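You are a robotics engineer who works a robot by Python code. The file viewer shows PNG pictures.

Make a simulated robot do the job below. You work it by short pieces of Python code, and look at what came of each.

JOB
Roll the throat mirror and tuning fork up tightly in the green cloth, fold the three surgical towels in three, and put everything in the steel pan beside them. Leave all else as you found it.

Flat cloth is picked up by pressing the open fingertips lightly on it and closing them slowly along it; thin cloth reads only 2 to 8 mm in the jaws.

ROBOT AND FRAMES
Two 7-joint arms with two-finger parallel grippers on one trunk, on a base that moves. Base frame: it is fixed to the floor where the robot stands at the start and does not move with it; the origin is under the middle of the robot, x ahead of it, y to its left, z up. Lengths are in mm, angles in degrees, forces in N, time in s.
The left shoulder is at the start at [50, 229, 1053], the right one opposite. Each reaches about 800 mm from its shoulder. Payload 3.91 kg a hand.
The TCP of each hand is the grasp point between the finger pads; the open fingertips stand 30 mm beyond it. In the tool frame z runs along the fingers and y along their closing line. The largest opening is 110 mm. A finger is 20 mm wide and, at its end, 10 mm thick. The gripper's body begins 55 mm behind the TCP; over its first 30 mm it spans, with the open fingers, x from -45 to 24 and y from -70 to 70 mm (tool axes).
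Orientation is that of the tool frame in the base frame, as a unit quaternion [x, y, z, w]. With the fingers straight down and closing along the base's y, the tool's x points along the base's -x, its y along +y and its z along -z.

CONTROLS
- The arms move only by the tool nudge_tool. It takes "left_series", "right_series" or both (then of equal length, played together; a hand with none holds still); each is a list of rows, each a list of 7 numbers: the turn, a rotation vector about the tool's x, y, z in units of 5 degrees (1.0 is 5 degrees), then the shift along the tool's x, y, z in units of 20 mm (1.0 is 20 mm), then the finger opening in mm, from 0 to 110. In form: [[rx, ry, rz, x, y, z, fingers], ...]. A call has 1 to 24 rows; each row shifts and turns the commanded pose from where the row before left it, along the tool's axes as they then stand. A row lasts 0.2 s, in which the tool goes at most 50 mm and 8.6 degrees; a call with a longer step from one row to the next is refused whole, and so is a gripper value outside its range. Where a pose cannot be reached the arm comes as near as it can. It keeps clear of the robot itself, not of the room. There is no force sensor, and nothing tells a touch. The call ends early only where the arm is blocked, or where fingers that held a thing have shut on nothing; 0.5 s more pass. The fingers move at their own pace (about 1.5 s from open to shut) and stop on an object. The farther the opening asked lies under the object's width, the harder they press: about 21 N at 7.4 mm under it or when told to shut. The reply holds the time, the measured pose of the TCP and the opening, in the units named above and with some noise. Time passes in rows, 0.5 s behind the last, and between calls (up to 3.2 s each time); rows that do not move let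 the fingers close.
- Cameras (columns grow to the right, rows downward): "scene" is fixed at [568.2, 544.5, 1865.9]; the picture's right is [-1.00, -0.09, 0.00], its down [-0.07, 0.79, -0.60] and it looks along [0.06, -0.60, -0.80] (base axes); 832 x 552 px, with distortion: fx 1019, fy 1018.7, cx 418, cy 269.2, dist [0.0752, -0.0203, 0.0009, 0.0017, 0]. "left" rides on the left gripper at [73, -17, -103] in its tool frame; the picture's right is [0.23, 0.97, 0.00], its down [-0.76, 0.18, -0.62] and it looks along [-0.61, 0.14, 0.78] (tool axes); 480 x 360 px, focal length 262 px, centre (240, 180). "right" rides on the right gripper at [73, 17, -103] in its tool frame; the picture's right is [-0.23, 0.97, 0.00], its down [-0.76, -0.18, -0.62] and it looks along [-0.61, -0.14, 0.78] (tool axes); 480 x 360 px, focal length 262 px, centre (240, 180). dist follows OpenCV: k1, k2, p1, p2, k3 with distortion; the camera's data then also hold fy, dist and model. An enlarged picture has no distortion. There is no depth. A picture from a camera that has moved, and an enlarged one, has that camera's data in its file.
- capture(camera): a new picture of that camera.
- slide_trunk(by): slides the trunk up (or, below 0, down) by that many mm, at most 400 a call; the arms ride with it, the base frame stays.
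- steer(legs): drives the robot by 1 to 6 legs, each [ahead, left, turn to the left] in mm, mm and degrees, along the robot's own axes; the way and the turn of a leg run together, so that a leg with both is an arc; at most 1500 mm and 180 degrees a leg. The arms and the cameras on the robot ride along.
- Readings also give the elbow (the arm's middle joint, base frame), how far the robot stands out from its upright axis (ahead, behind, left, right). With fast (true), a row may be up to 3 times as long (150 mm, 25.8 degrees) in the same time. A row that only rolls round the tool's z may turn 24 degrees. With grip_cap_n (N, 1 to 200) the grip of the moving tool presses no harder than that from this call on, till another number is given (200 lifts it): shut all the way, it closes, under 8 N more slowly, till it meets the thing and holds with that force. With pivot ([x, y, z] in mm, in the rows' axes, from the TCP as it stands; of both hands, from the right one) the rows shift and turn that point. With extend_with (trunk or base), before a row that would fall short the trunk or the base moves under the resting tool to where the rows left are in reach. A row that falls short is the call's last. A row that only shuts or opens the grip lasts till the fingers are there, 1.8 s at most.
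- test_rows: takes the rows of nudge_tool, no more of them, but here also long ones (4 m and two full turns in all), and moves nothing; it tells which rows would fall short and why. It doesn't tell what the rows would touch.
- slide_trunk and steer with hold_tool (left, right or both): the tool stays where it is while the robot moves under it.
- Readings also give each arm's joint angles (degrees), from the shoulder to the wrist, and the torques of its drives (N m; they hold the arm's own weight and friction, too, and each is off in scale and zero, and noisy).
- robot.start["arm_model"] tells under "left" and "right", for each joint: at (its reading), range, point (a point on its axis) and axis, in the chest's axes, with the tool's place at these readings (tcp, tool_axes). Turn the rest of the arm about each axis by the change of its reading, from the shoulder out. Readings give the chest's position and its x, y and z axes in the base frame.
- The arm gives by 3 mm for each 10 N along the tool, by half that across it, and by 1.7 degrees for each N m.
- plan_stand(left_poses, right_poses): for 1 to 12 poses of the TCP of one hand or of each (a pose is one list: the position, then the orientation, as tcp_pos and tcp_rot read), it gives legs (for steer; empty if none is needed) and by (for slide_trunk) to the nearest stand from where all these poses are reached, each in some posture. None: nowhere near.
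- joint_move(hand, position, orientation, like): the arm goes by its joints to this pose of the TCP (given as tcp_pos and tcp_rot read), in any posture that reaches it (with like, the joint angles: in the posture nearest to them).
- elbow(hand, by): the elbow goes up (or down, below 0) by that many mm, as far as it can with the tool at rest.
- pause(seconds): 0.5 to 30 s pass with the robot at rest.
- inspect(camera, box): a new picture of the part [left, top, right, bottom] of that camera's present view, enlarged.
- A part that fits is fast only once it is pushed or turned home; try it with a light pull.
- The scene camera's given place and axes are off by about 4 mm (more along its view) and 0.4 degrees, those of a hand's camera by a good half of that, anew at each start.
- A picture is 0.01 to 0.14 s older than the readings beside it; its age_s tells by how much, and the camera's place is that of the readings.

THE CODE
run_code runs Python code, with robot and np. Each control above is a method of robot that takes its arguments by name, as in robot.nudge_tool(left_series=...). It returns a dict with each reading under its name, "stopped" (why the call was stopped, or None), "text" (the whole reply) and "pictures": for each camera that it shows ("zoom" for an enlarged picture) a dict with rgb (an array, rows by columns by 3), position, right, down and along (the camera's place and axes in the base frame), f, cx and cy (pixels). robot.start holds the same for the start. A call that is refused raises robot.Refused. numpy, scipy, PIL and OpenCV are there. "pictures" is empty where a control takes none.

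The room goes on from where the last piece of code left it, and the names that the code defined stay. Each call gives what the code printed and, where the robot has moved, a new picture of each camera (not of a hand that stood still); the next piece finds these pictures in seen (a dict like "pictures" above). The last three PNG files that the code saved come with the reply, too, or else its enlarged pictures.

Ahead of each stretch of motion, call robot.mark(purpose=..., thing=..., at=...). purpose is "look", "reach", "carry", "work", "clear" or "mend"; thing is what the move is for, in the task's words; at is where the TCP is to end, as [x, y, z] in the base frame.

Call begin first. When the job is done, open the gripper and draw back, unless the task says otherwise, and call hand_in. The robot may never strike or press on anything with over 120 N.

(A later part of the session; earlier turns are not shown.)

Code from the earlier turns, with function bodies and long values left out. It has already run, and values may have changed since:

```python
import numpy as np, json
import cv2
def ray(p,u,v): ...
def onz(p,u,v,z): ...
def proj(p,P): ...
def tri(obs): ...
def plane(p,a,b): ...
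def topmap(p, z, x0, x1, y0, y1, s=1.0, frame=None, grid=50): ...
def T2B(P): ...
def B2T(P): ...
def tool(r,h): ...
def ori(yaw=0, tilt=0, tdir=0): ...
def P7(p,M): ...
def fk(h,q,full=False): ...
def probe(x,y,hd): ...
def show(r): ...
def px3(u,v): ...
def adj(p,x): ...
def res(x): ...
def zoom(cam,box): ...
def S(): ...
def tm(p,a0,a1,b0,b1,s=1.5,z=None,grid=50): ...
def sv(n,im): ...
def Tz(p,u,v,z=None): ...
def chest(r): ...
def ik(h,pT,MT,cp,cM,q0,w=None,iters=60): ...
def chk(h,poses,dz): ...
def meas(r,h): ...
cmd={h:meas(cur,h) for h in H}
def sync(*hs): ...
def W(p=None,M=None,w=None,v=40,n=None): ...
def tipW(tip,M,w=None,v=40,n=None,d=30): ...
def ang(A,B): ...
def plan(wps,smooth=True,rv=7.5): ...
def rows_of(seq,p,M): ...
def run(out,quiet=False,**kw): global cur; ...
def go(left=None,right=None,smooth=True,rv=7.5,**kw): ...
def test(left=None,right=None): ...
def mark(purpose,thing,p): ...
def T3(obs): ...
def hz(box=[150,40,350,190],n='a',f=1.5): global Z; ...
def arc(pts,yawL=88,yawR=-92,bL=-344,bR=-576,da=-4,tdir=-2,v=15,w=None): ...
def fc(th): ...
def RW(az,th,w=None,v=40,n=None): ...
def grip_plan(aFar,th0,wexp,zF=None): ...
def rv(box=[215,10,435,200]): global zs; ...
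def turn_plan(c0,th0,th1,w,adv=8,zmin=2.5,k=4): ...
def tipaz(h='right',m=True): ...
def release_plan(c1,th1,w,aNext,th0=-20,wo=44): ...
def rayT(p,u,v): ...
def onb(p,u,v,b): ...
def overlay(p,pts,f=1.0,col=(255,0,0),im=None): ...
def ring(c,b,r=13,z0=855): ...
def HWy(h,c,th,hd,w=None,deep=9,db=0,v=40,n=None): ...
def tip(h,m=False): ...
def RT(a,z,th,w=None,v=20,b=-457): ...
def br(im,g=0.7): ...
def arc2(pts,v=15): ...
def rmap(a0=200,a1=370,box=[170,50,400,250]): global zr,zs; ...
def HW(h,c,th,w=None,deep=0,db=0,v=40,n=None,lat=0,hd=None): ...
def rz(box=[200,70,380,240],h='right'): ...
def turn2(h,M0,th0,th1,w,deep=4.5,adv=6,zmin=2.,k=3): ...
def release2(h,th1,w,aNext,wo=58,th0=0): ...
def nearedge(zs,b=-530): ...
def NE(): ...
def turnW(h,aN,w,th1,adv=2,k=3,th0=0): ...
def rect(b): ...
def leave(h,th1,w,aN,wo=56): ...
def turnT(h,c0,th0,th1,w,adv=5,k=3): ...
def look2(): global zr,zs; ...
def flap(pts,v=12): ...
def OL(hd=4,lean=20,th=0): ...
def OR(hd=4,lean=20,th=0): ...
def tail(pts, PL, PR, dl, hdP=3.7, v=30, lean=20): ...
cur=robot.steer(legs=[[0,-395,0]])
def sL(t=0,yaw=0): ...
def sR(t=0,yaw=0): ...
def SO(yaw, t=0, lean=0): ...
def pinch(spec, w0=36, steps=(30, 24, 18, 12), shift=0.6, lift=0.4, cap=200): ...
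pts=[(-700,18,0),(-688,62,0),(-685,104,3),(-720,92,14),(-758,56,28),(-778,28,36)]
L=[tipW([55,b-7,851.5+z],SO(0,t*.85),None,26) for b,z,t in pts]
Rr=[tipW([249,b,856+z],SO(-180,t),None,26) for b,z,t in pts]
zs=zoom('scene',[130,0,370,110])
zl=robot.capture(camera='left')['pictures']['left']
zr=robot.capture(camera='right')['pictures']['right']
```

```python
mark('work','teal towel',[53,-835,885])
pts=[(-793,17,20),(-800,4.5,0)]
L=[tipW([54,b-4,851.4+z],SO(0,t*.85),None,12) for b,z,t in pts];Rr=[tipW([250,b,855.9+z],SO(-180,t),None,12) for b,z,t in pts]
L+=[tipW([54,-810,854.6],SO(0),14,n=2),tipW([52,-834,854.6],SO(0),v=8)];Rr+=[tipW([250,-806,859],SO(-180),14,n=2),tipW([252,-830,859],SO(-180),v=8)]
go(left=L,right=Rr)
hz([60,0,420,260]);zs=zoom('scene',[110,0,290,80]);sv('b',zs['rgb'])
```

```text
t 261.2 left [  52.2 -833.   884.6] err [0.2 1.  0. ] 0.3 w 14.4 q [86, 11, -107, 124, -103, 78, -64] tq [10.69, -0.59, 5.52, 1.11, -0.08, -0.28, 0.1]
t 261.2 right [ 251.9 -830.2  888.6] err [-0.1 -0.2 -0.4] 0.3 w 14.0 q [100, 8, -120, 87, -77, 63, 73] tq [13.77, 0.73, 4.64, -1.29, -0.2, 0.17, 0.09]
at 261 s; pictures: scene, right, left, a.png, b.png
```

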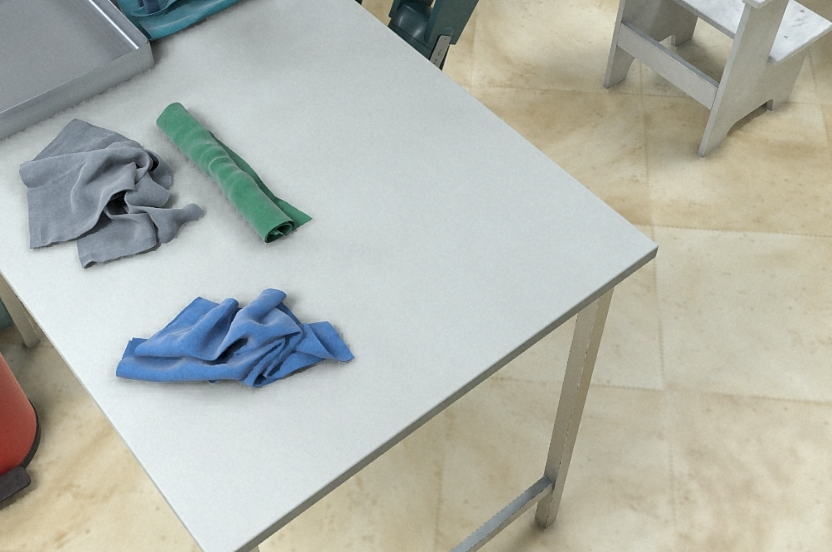

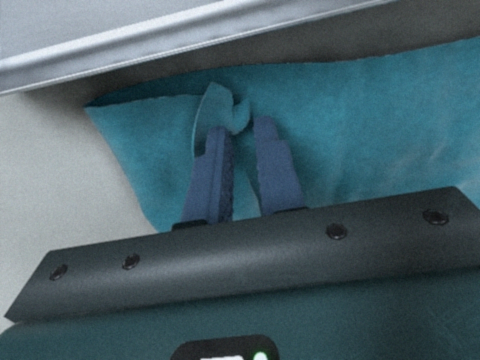

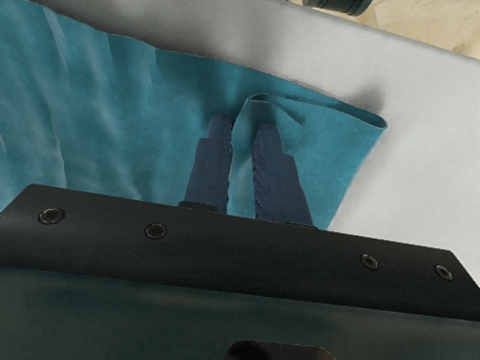

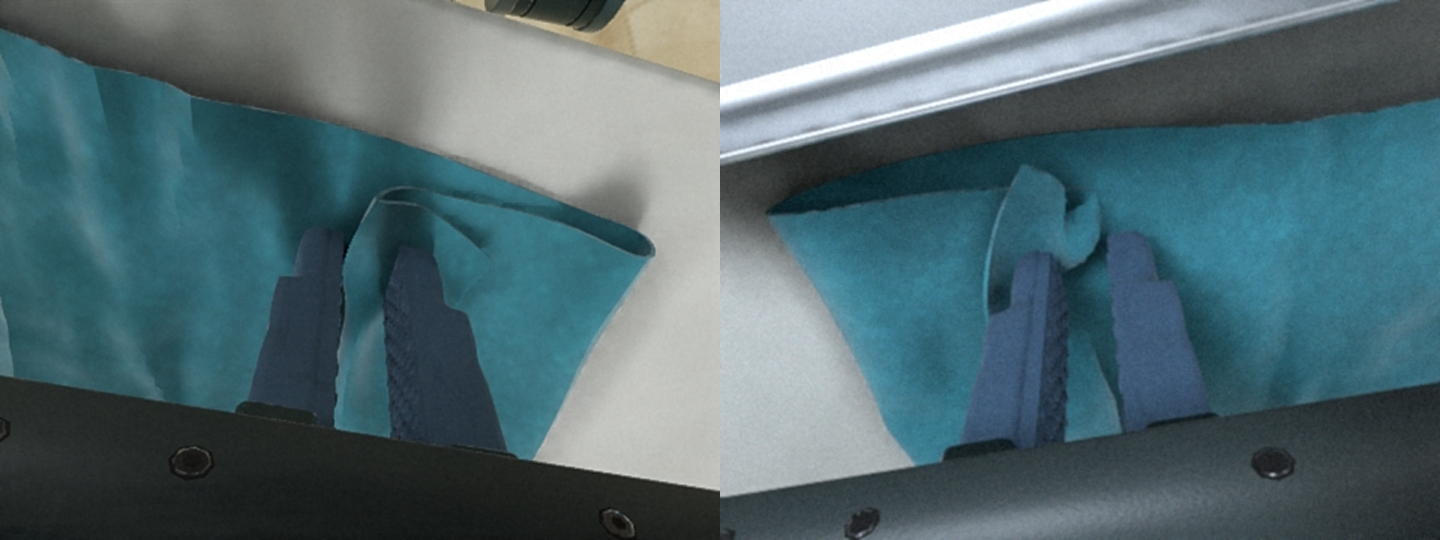

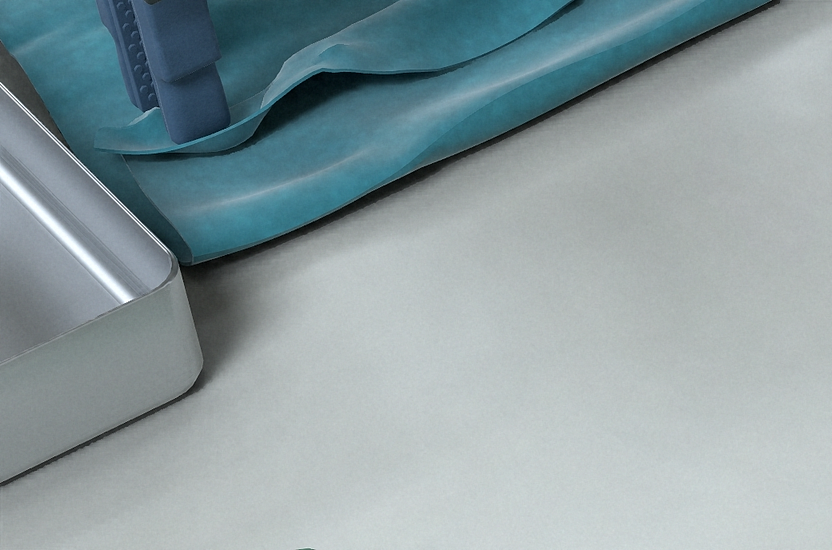

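```python
zl=zoom('left',[0,0,480,230]);zr=zoom('right',[0,0,480,230])
sv('a',np.hstack([tm(zs,0,310,-880,-700,2.6,grid=20,z=858),np.vstack([tm(zr,155,310,-1000,-700,2.6,grid=20,z=859),tm(zl,0,155,-1000,-700,2.6,grid=20,z=856)])]))
```

```text
at 261 s; pictures: a.png
```

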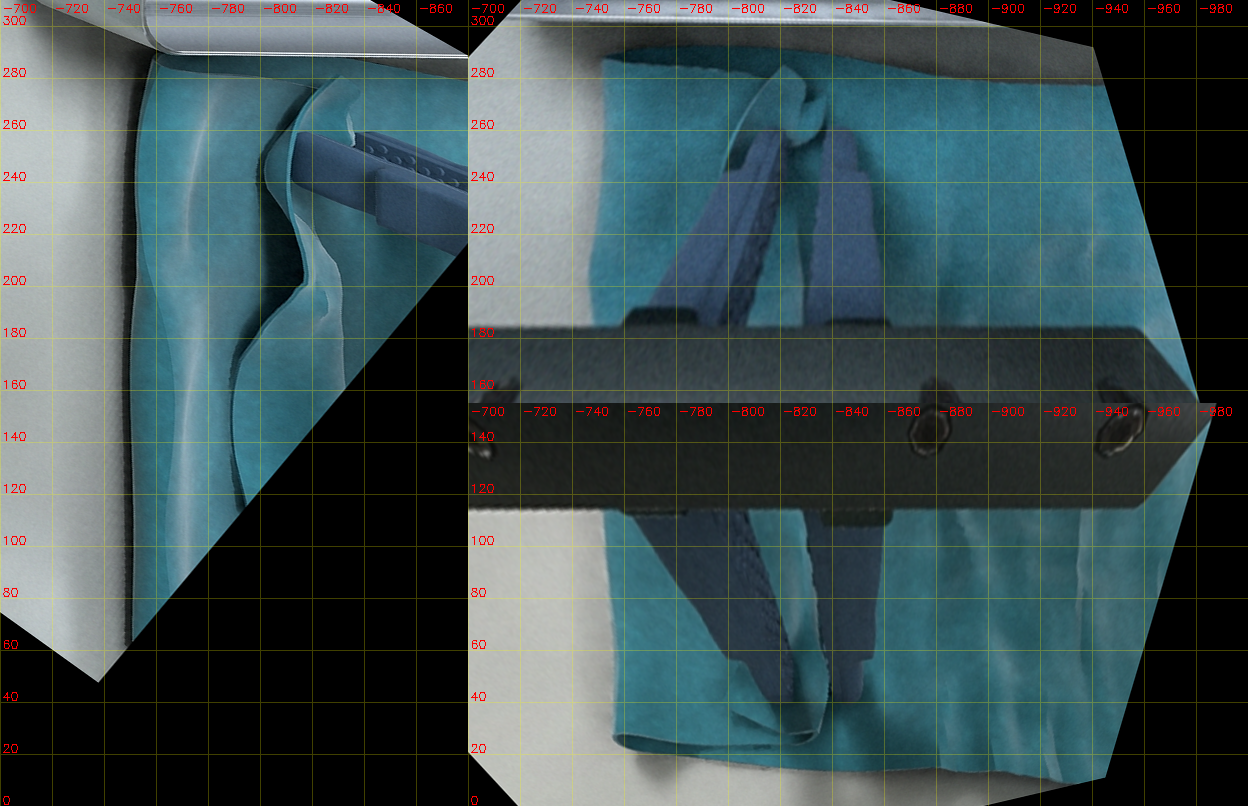

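```python
mark('mend','teal towel',[78,-777,895])
L=[tipW([53,-834,880],SO(0),14,v=14),tipW([68,-800,888],ori(45),66,v=30),tipW([78,-776,872],ori(90),v=20)]
Rr=[tipW([251,-830,884],SO(-180),14,v=14),tipW([244,-797,892],ori(-135),66,v=30),tipW([234,-773,876],ori(-90),v=20)]
test(L,Rr)
go(left=L,right=Rr,rv=8.4)
hz([0,0,480,260]);zs=zoom('scene',[110,0,290,80]);sv('b',zs['rgb'])
```

```text
every row is in reach
t 264.5 left [  77.5 -775.   901.3] err [-0.5  1.  -0.7] 0.1 w 65.8 q [85, 25, -101, 130, -102, 83, 16] tq [10.78, -0.91, 5.23, 0.74, -0.05, -0.17, 0.09]
t 264.5 right [ 233.6 -772.7  905.8] err [-0.4  0.3 -0.2] 0.4 w 65.7 q [96, 2, -110, 84, -81, 71, -12] tq [12.95, -0.28, 4.85, -1.26, -0.14, 0.13, 0.11]
at 264 s; pictures: scene, right, left, a.png, b.png
```

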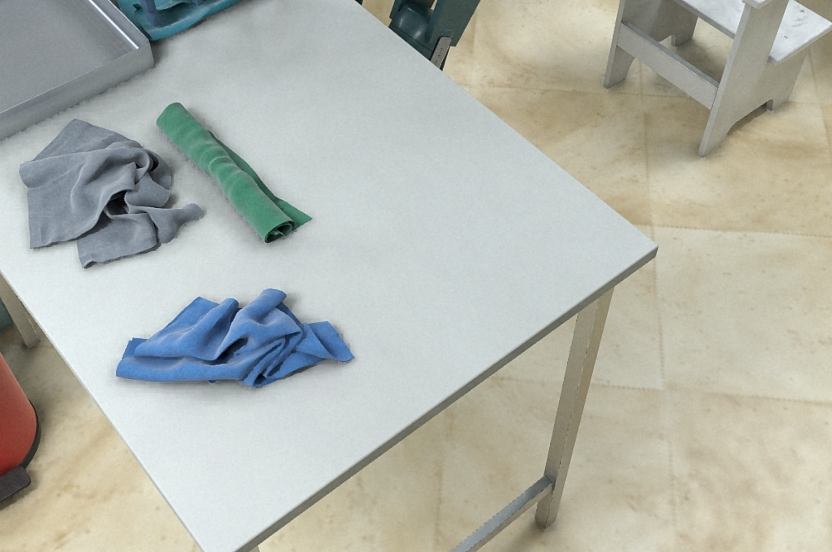

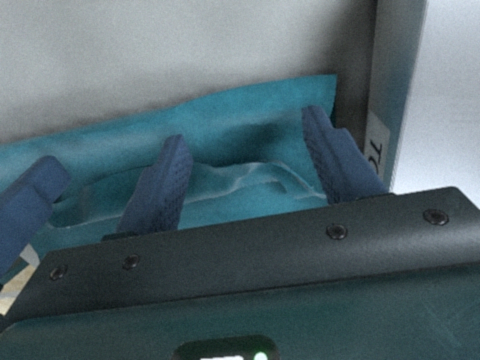

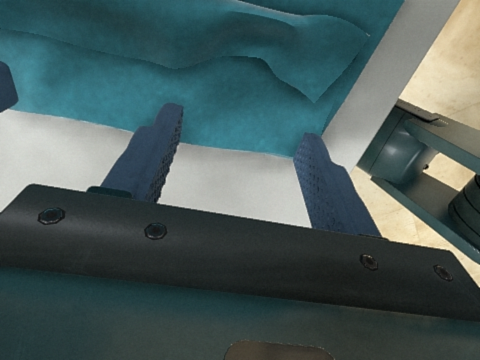

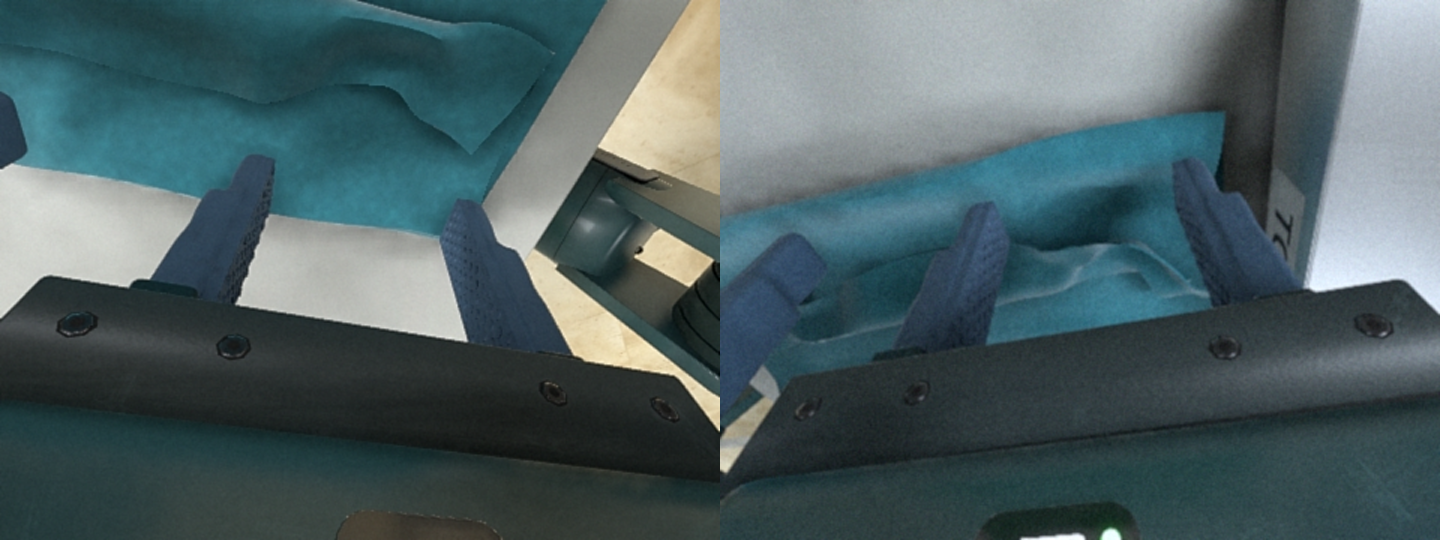

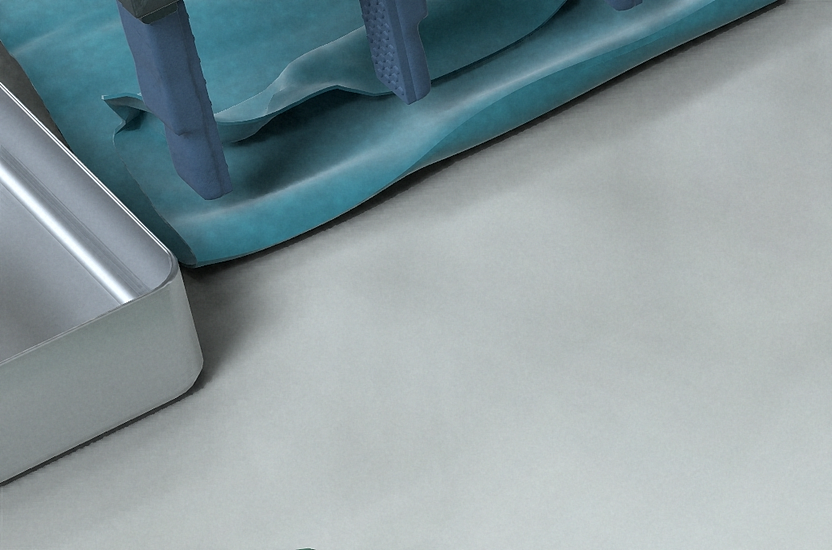

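```python
mark('mend','teal towel',[78,-890,886])
L=[tipW([80,-780,856.3],ori(90),v=10),tipW([80,-835,855.8],ori(90),v=14),tipW([80,-885,856],ori(90),v=14),tipW([80,-897,880],ori(90),v=16)]
Rr=[tipW([232,-777,860.5],ori(-90),v=10),tipW([232,-832,860],ori(-90),v=14),tipW([232,-882,860.2],ori(-90),v=14),tipW([232,-894,884],ori(-90),v=16)]
go(left=L,right=Rr)
hz([0,0,480,260]);zs=zoom('scene',[90,0,290,80]);sv('b',zs['rgb'])
zl=zoom('left',[0,0,480,230]);zr=zoom('right',[0,0,480,230])
sv('c',np.hstack([tm(zs,0,310,-900,-720,2.6,grid=20,z=858),tm(zr,0,310,-1000,-780,2.6,grid=20,z=859),tm(zl,0,310,-1000,-780,2.6,grid=20,z=856)]))
```

```text
t 267.4 left [  79.5 -896.5  909.7] err [-0.5  0.5 -0.3] 0.2 w 65.8 q [83, 2, -97, 111, -99, 86, 19] tq [11.97, -2.01, 6.34, 0.46, 0.05, -0.08, 0.08]
t 267.4 right [ 232.  -893.3  914.5] err [0.  0.7 0.5] 0.1 w 65.7 q [101, 22, -114, 101, -83, 69, -15] tq [12.67, -0.66, 4.87, -1.17, -0.15, 0.14, 0.05]
at 267 s; pictures: scene, right, left, a.png, b.png, c.png
```

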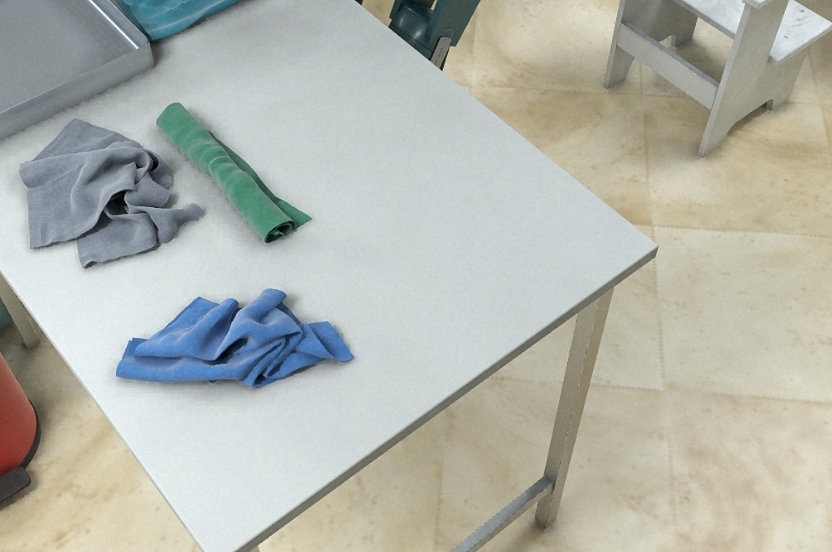

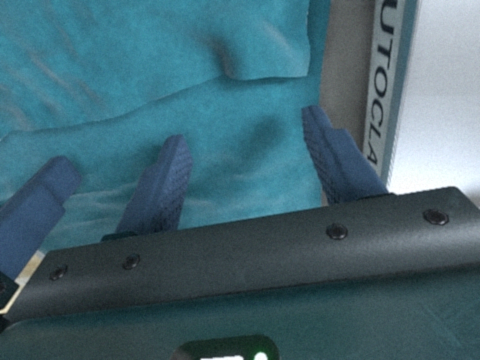

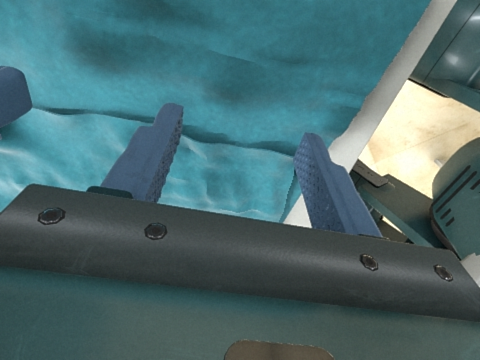

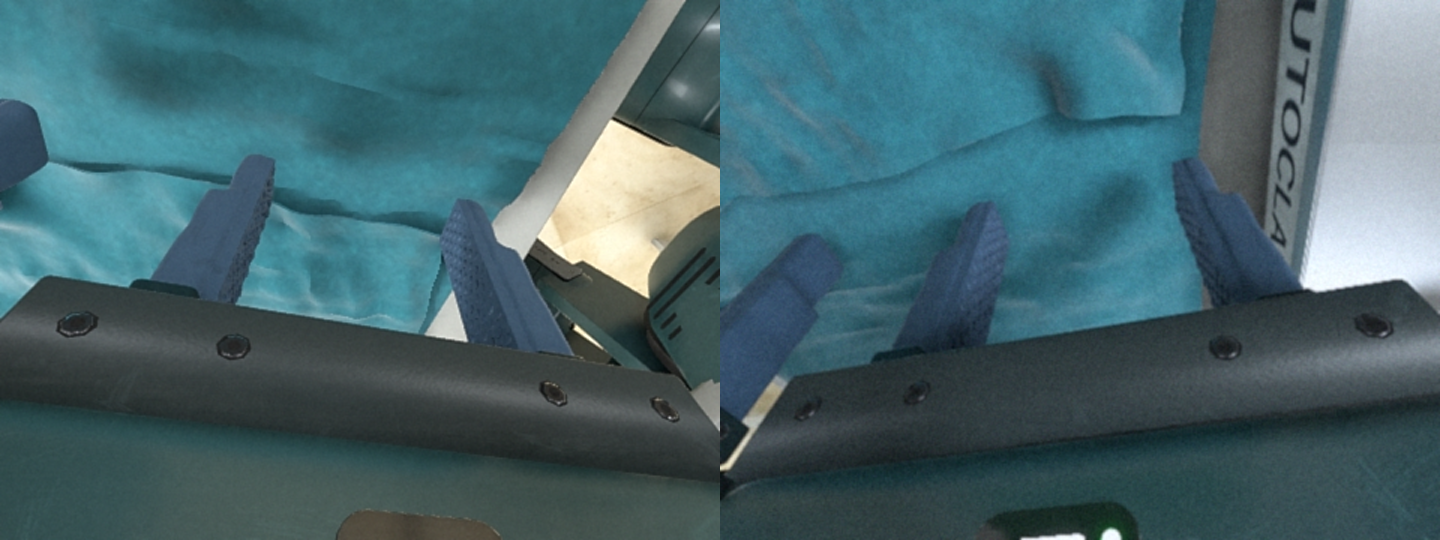

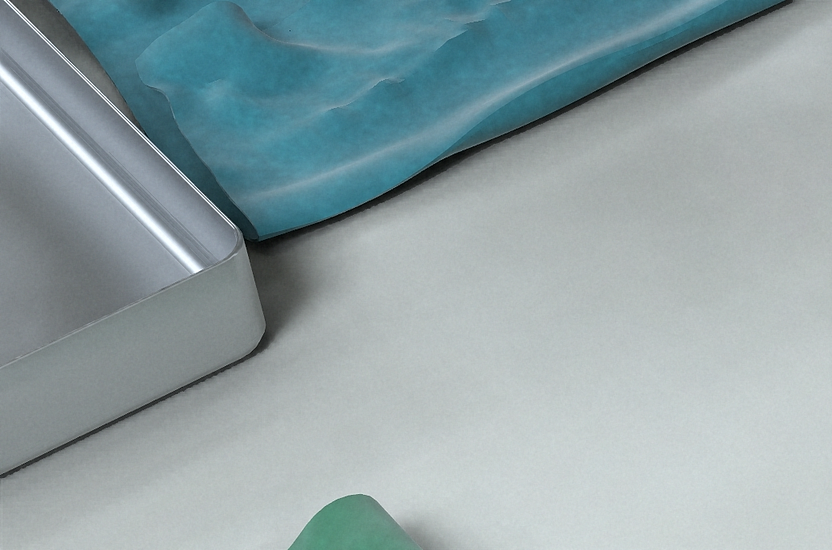

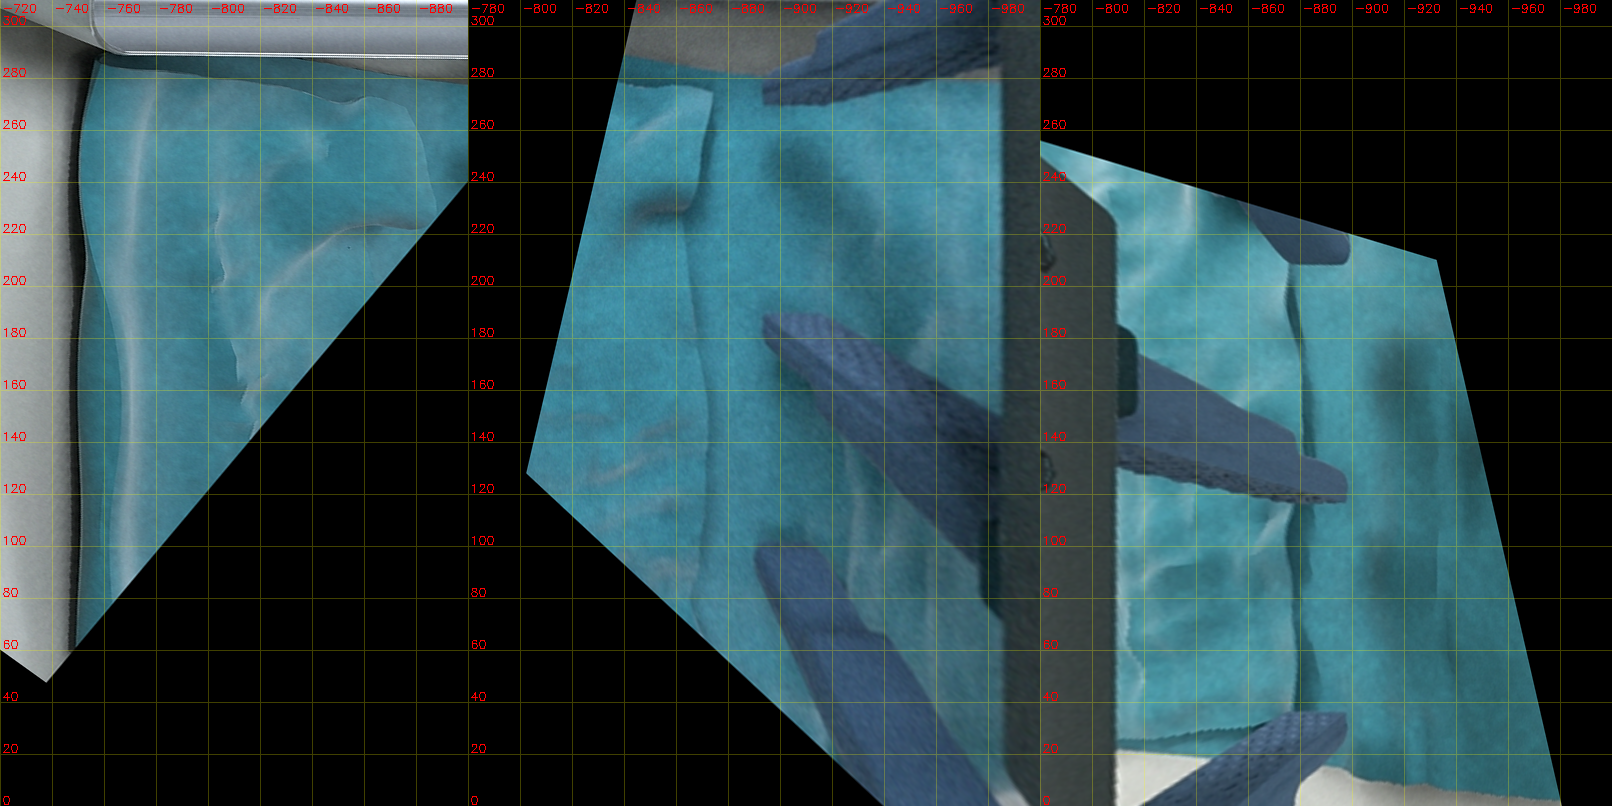

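```python
for b in (-985,-1000):
  test([tipW([60,-940,900],ori(45)),tipW([40,b,851],SO(0)),tipW([45,-900,930],SO(0,-12)),tipW([55,-800,868],SO(0,-25))],
     [tipW([240,-950,900],ori(-135)),tipW([240,b,856],SO(-180)),tipW([245,-895,930],SO(-180,-12)),tipW([250,-795,870],SO(-180,-25))])
```

```text
every row is in reach
every row is in reach
at 267 s; pictures: scene
```

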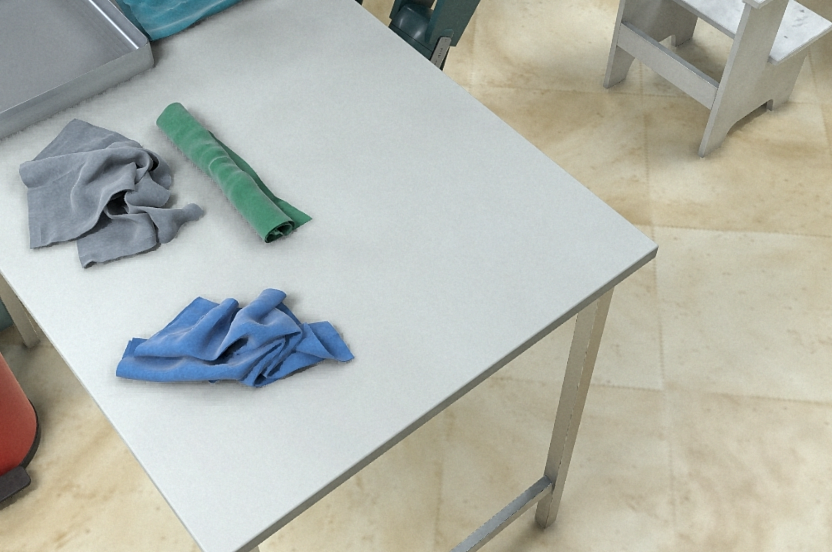

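```python
mark('reach','teal towel',[40,-985,912])
go(left=[tipW([58,-945,892],ori(45),32,v=35),tipW([40,-985,880],SO(0),v=30)],
   right=[tipW([240,-948,896],ori(-135),32,v=35),tipW([242,-985,884],SO(-180),v=30)],rv=8.4)
zl=zoom('left',[60,0,420,220]);zr=zoom('right',[60,0,420,220])
sv('a',np.hstack([tm(zl,-20,100,-1040,-900,4.5,grid=10,z=854),tm(zr,190,310,-1040,-900,4.5,grid=10,z=858)]))
```

```text
t 270.2 left [  39.5 -984.2  909.8] err [-0.5  0.8 -0.2] 0.1 w 31.9 q [85, -16, -99, 97, -95, 83, -66] tq [10.58, -1.08, 6.44, 0.32, -0.06, -0.22, 0.13]
t 270.2 right [ 242. -984.  914.] err [-0.  1.  0.] 0.3 w 31.6 q [106, 35, -122, 105, -82, 66, 64] tq [12.09, -0.5, 4.52, -0.92, -0.29, 0.09, 0.04]
at 270 s; pictures: scene, right, left, a.png
```

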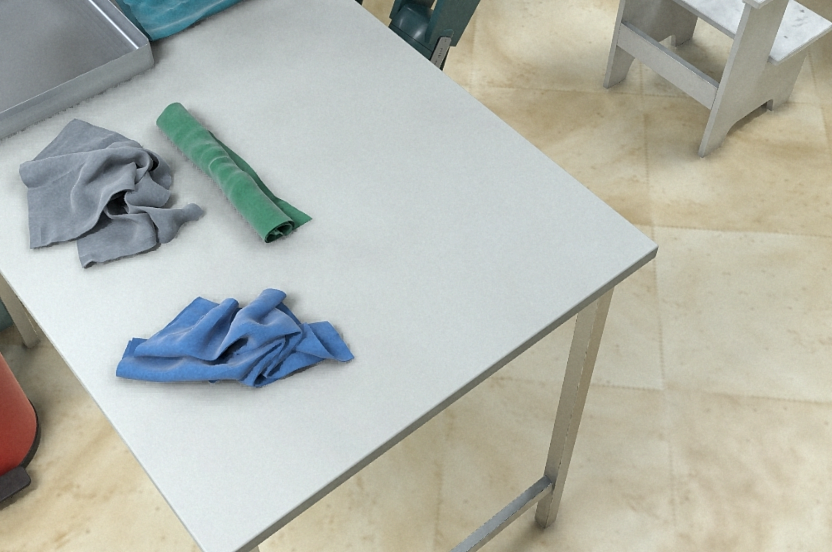

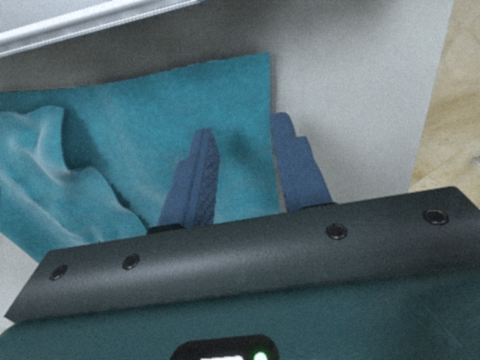

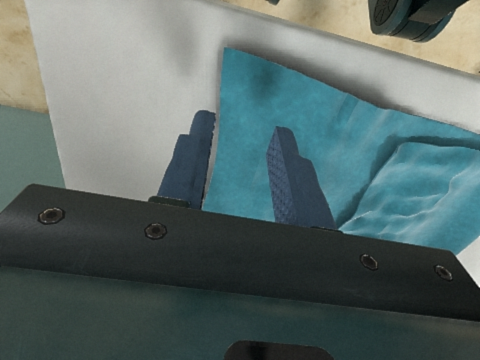

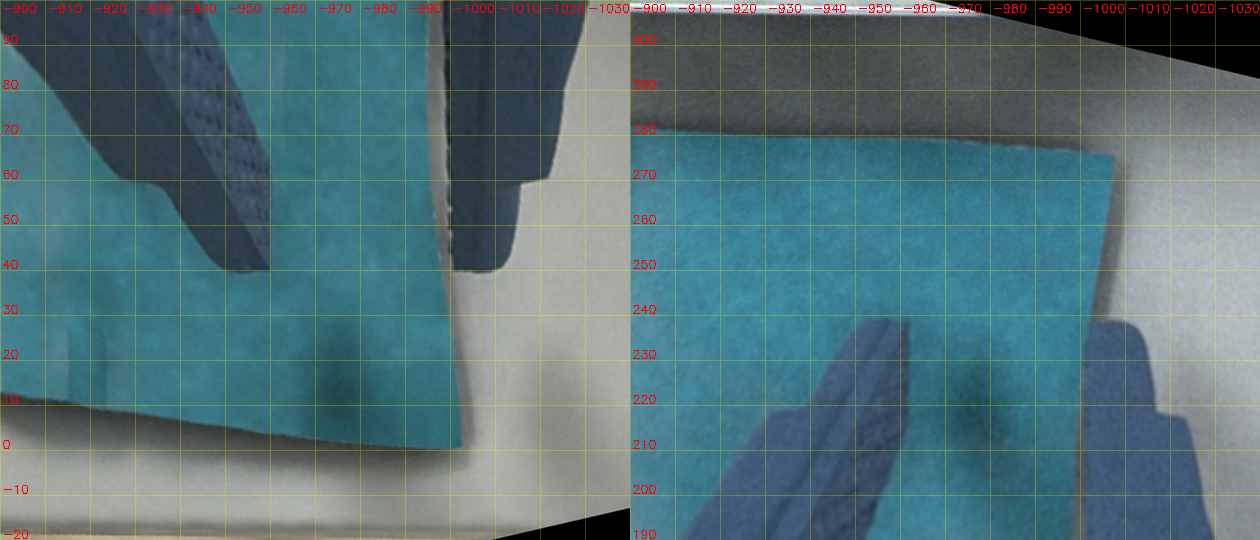

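```python
def touch(spec,thr=.8,step=1.5,tries=3,w=None):
    # spec: hand -> [tip xyz (list, edited in place), M]
    go(**{h:[tipW(np.array(c)+[0,0,9],M,w,v=16),tipW(c,M,v=6)] for h,(c,M,*_) in spec.items()},quiet=True)
    for k in range(tries+1):
        e={h:(meas(cur,h)[0]-cmd[h][0])[2] for h in spec};print('give',{h:round(v,1) for h,v in e.items()},{h:round(spec[h][0][2],1) for h in spec})
        low=[h for h in spec if e[h]<thr]
        if not low or k==tries: break
        for h in low: spec[h][0][2]-=step if e[h]<.2 else 1.0
        go(**{h:[tipW(spec[h][0],spec[h][1],n=1)] for h in low},quiet=True)
    return all(v>=thr for v in e.values())
sp={'left':([38,-977,850.3],SO(0),[0,1,0]),'right':([240,-980,854.5],SO(-180),[0,1,0])}
if touch(sp):
    pinch(sp,w0=32,steps=(26,19,12),shift=.5)
hz()
```

```text
give {'left': np.float64(1.7), 'right': np.float64(1.4)} {'left': 850.3, 'right': 854.5}
t 273.9 left [  38.  -970.3  882.1] err [ 0.  -0.3  1.4] 0.3 w 7.9 q [83, -14, -102, 99, -98, 80, -65] tq [9.28, -0.98, 4.38, 0.87, 0.16, 0.06, 0.14]
t 273.9 right [ 239.2 -972.6  885.7] err [-0.8  0.4  0.8] 0.4 w 0.0 q [104, 32, -124, 104, -84, 62, 67] tq [11.22, -1.18, 4.13, -0.66, -0.18, -0.06, 0.07]
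at 274 s; pictures: scene, right, left, a.png
```

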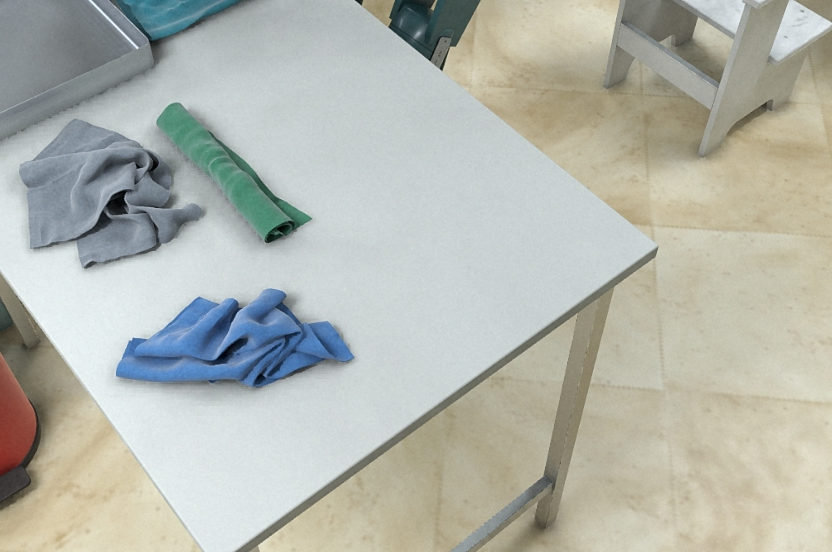

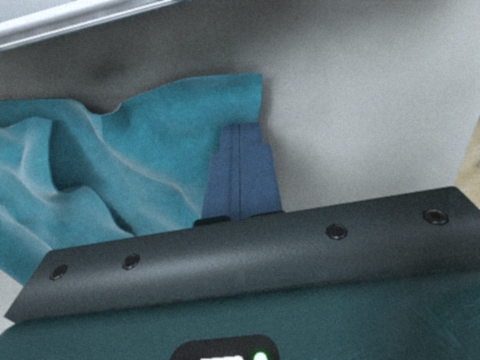

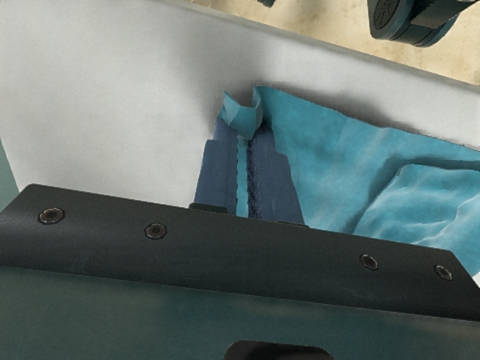

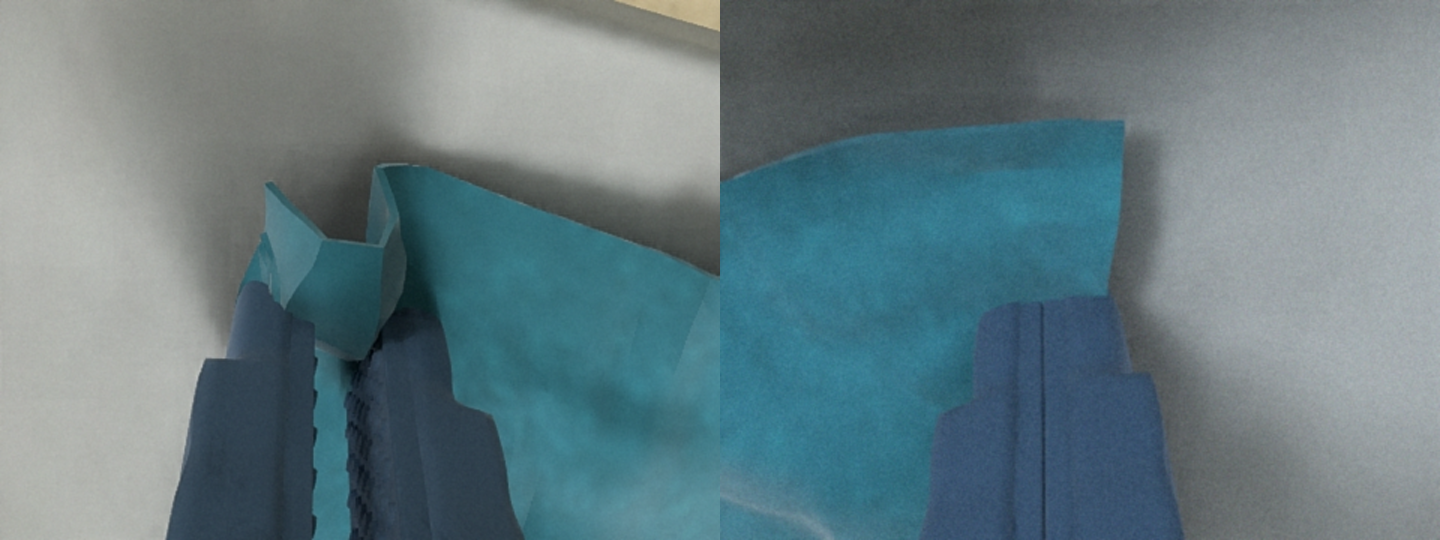

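```python
mark('mend','teal towel',[240,-975,885])
go(right=[tipW([240,-973,854.7],SO(-180),14,n=2),tipW([240,-974,854.7],SO(-180),28,n=2),tipW([240,-975,854.7],SO(-180),40,n=2),W(n=1)])
zr=zoom('right',[60,0,420,220]);sv('a',np.hstack([tm(zr,190,310,-1040,-860,4,grid=10,z=858),cv2.resize(zr['rgb'],(640,480))]))
```

```text
t 276.3 right [ 239.4 -973.5  885.7] err [-0.6  1.5  1. ] 0.3 w 39.5 q [103, 32, -124, 104, -84, 62, 66] tq [11.53, -0.44, 3.93, -0.93, -0.37, 0.14, 0.07]
at 276 s; pictures: scene, right, a.png
```

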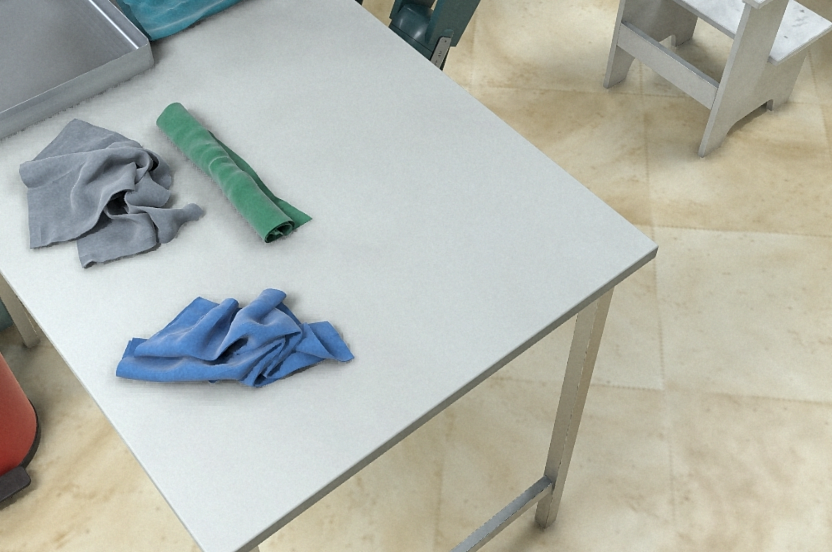

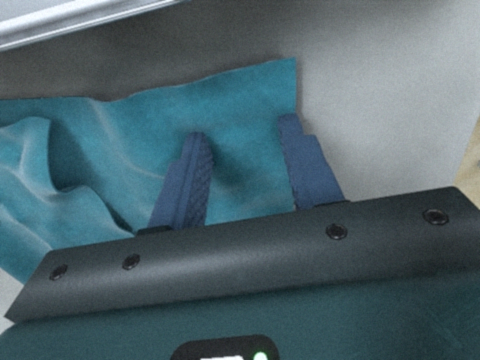

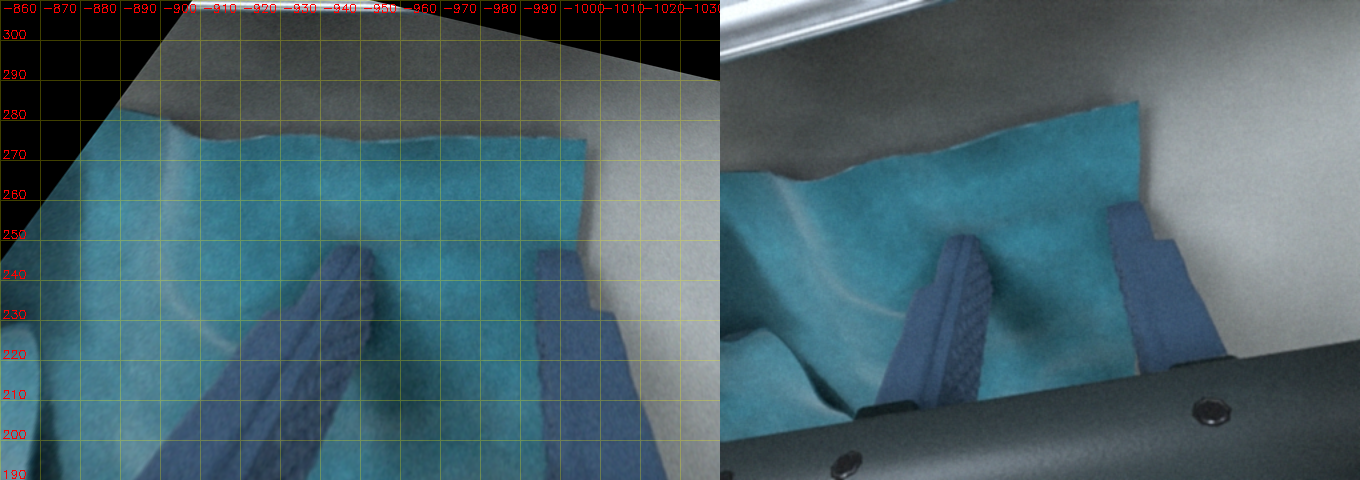

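```python
M_=SO(-180,-.7)
go(right=[tipW([240,-974,853.5],M_,n=1)])
pinch({'right':([240,-974,853.5],M_,[0,1,0])},w0=40,steps=(33,26,19,12),shift=.2)
hz()
```

```text
t 276.8 right [ 239.2 -973.2  885.4] err [-0.8  0.4  1.9] 0.3 w 39.6 q [104, 32, -124, 104, -85, 62, 67] tq [11.14, -1.08, 3.37, -0.97, -0.28, 0.02, 0.04]
t 284.8 right [ 239.6 -969.8  885.7] err [-0.4  0.2  1.8] 0.2 w 2.9 q [103, 31, -124, 104, -85, 63, 68] tq [10.91, -0.76, 3.35, -0.72, -0.25, -0.05, 0.08]
at 285 s; pictures: scene, right, a.png
```

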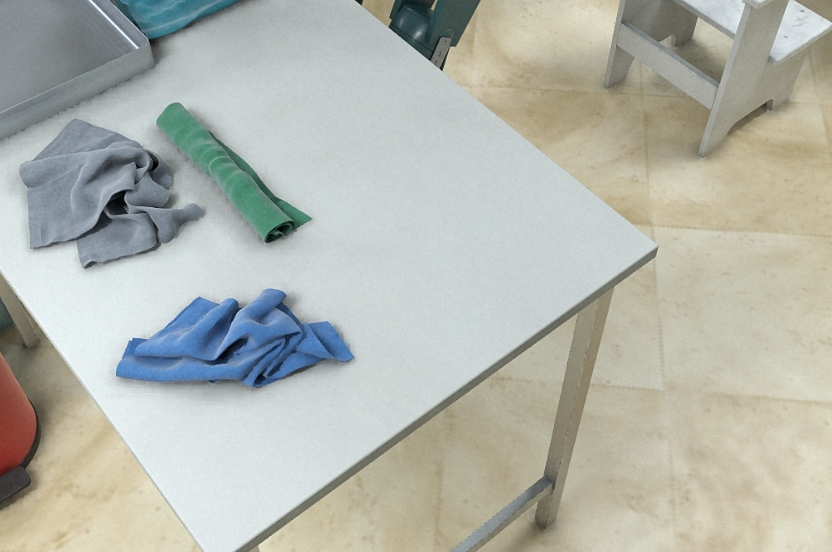

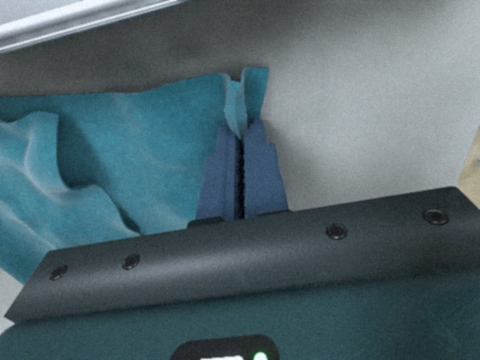

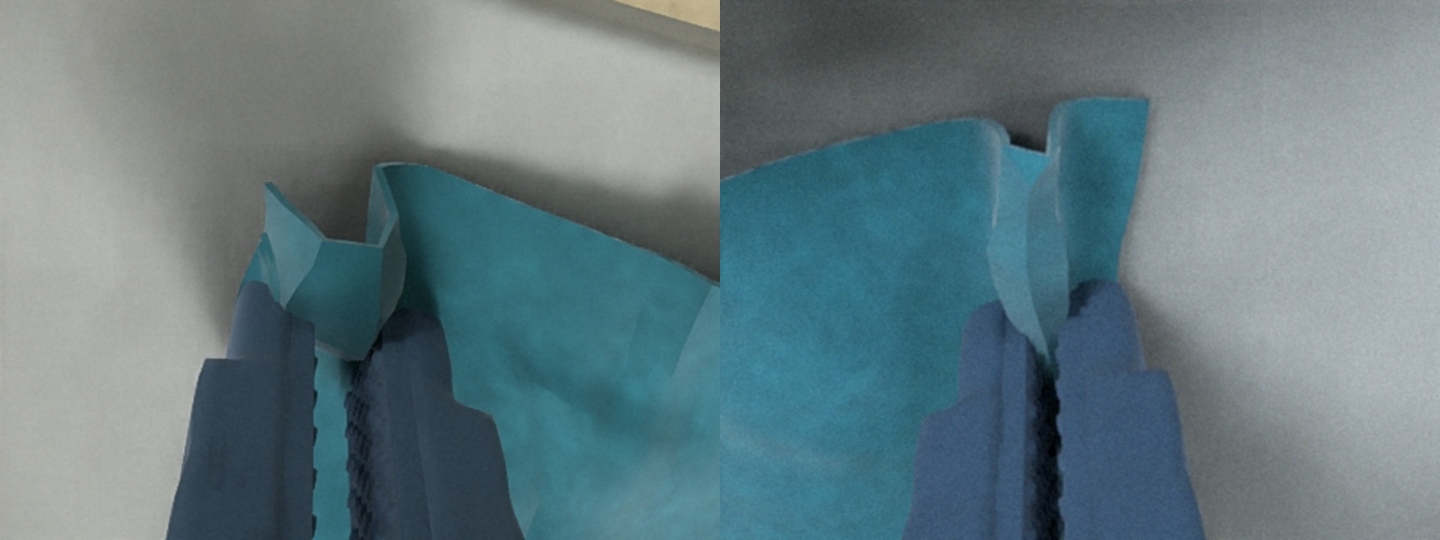

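```python
mark('work','teal towel',[55,-790,890])
pts=[(-961,18,0,0),(-925,52,-6,.25),(-880,64,-14,.5),(-835,47,-22,.8),(-806,14,-25,1)]
L=[tipW([38+14*u,b+3*u,851.6+z],SO(0,t),None,24) for b,z,t,u in pts];Rr=[tipW([240+12*u,b-3*u,855.7+z*.93],SO(-180,t),None,24) for b,z,t,u in pts]
go(left=L,right=Rr)
zl=zoom('left',[0,0,480,230]);zr=zoom('right',[0,0,480,230]);zs=zoom('scene',[90,0,290,80]);sv('b',zs['rgb'])
sv('c',np.hstack([tm(zs,0,310,-900,-720,2.6,grid=20,z=858),np.vstack([tm(zr,155,310,-940,-720,2.6,grid=20,z=861),tm(zl,0,155,-940,-720,2.6,grid=20,z=857)])]))
sv('a',np.hstack([zl['rgb'],zr['rgb']]))
```

```text
STOPPED stopped in row 8 (left hand): the held thing left the tool; the commanded pose is now the measured one t: 286.9
left_tcp_pos: [973.3, -872.9, 942.0]
left_tcp_rot: [-0.38, 0.914, -0.13, 0.053]
left_width: 0.0
left_joint angles: [86.1, 17.6, -95.4, 131.9, -104.2, 73.0, -63.7]
left_joint torques: [11.06, -1.3, 5.48, 0.87, -0.04, -0.29, 0.17]
left_elbow: [814.0, -560.9, 1140.1]
right_tcp_pos: [1117.7, -733.1, 942.0]
right_tcp_rot: [0.915, 0.378, 0.053, 0.13]
right_width: 2.9
right_joint angles: [106.7, 5.2, -117.9, 87.4, -75.0, 81.3, 75.0]
right_joint torques: [13.39, 1.08, 4.21, -1.76, -0.4, 0.25, 0.1]
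right_elbow: [1196.0, -947.1, 1241.9]
left joints allow a turn about the tool's z of: [110.0, -250.0]
right joints allow a turn about the tool's z of: [100.0, -240.0]
trunk travel left (down, up): [-382.0, 121.0]
robot x, y, heading: [780.5, -1024.0, 44.8]
stands out: [550.0, 300.0, 370.0, 310.0]
chest position: [779.1, -1023.6, 1162.0]
chest axes: [[0.7104, 0.7038, 0.0], [-0.7038, 0.7104, 0.0005], [0.0004, -0.0004, 1.0]]
stopped in row 8 (left hand): the held thing left the tool; the commanded pose is now the measured one
t 286.9 left [  45.5 -858.6  942. ] err [0. 0. 0.] 0.0 w 0.0 q [86, 18, -95, 132, -104, 73, -64] tq [11.06, -1.3, 5.48, 0.87, -0.04, -0.29, 0.17]
t 286.9 right [ 246.5 -861.8  942. ] err [0. 0. 0.] 0.0 w 2.9 q [107, 5, -118, 87, -75, 81, 75] tq [13.39, 1.08, 4.21, -1.76, -0.4, 0.25, 0.1]
at 287 s; pictures: scene, right, left, b.png, c.png, a.png
```

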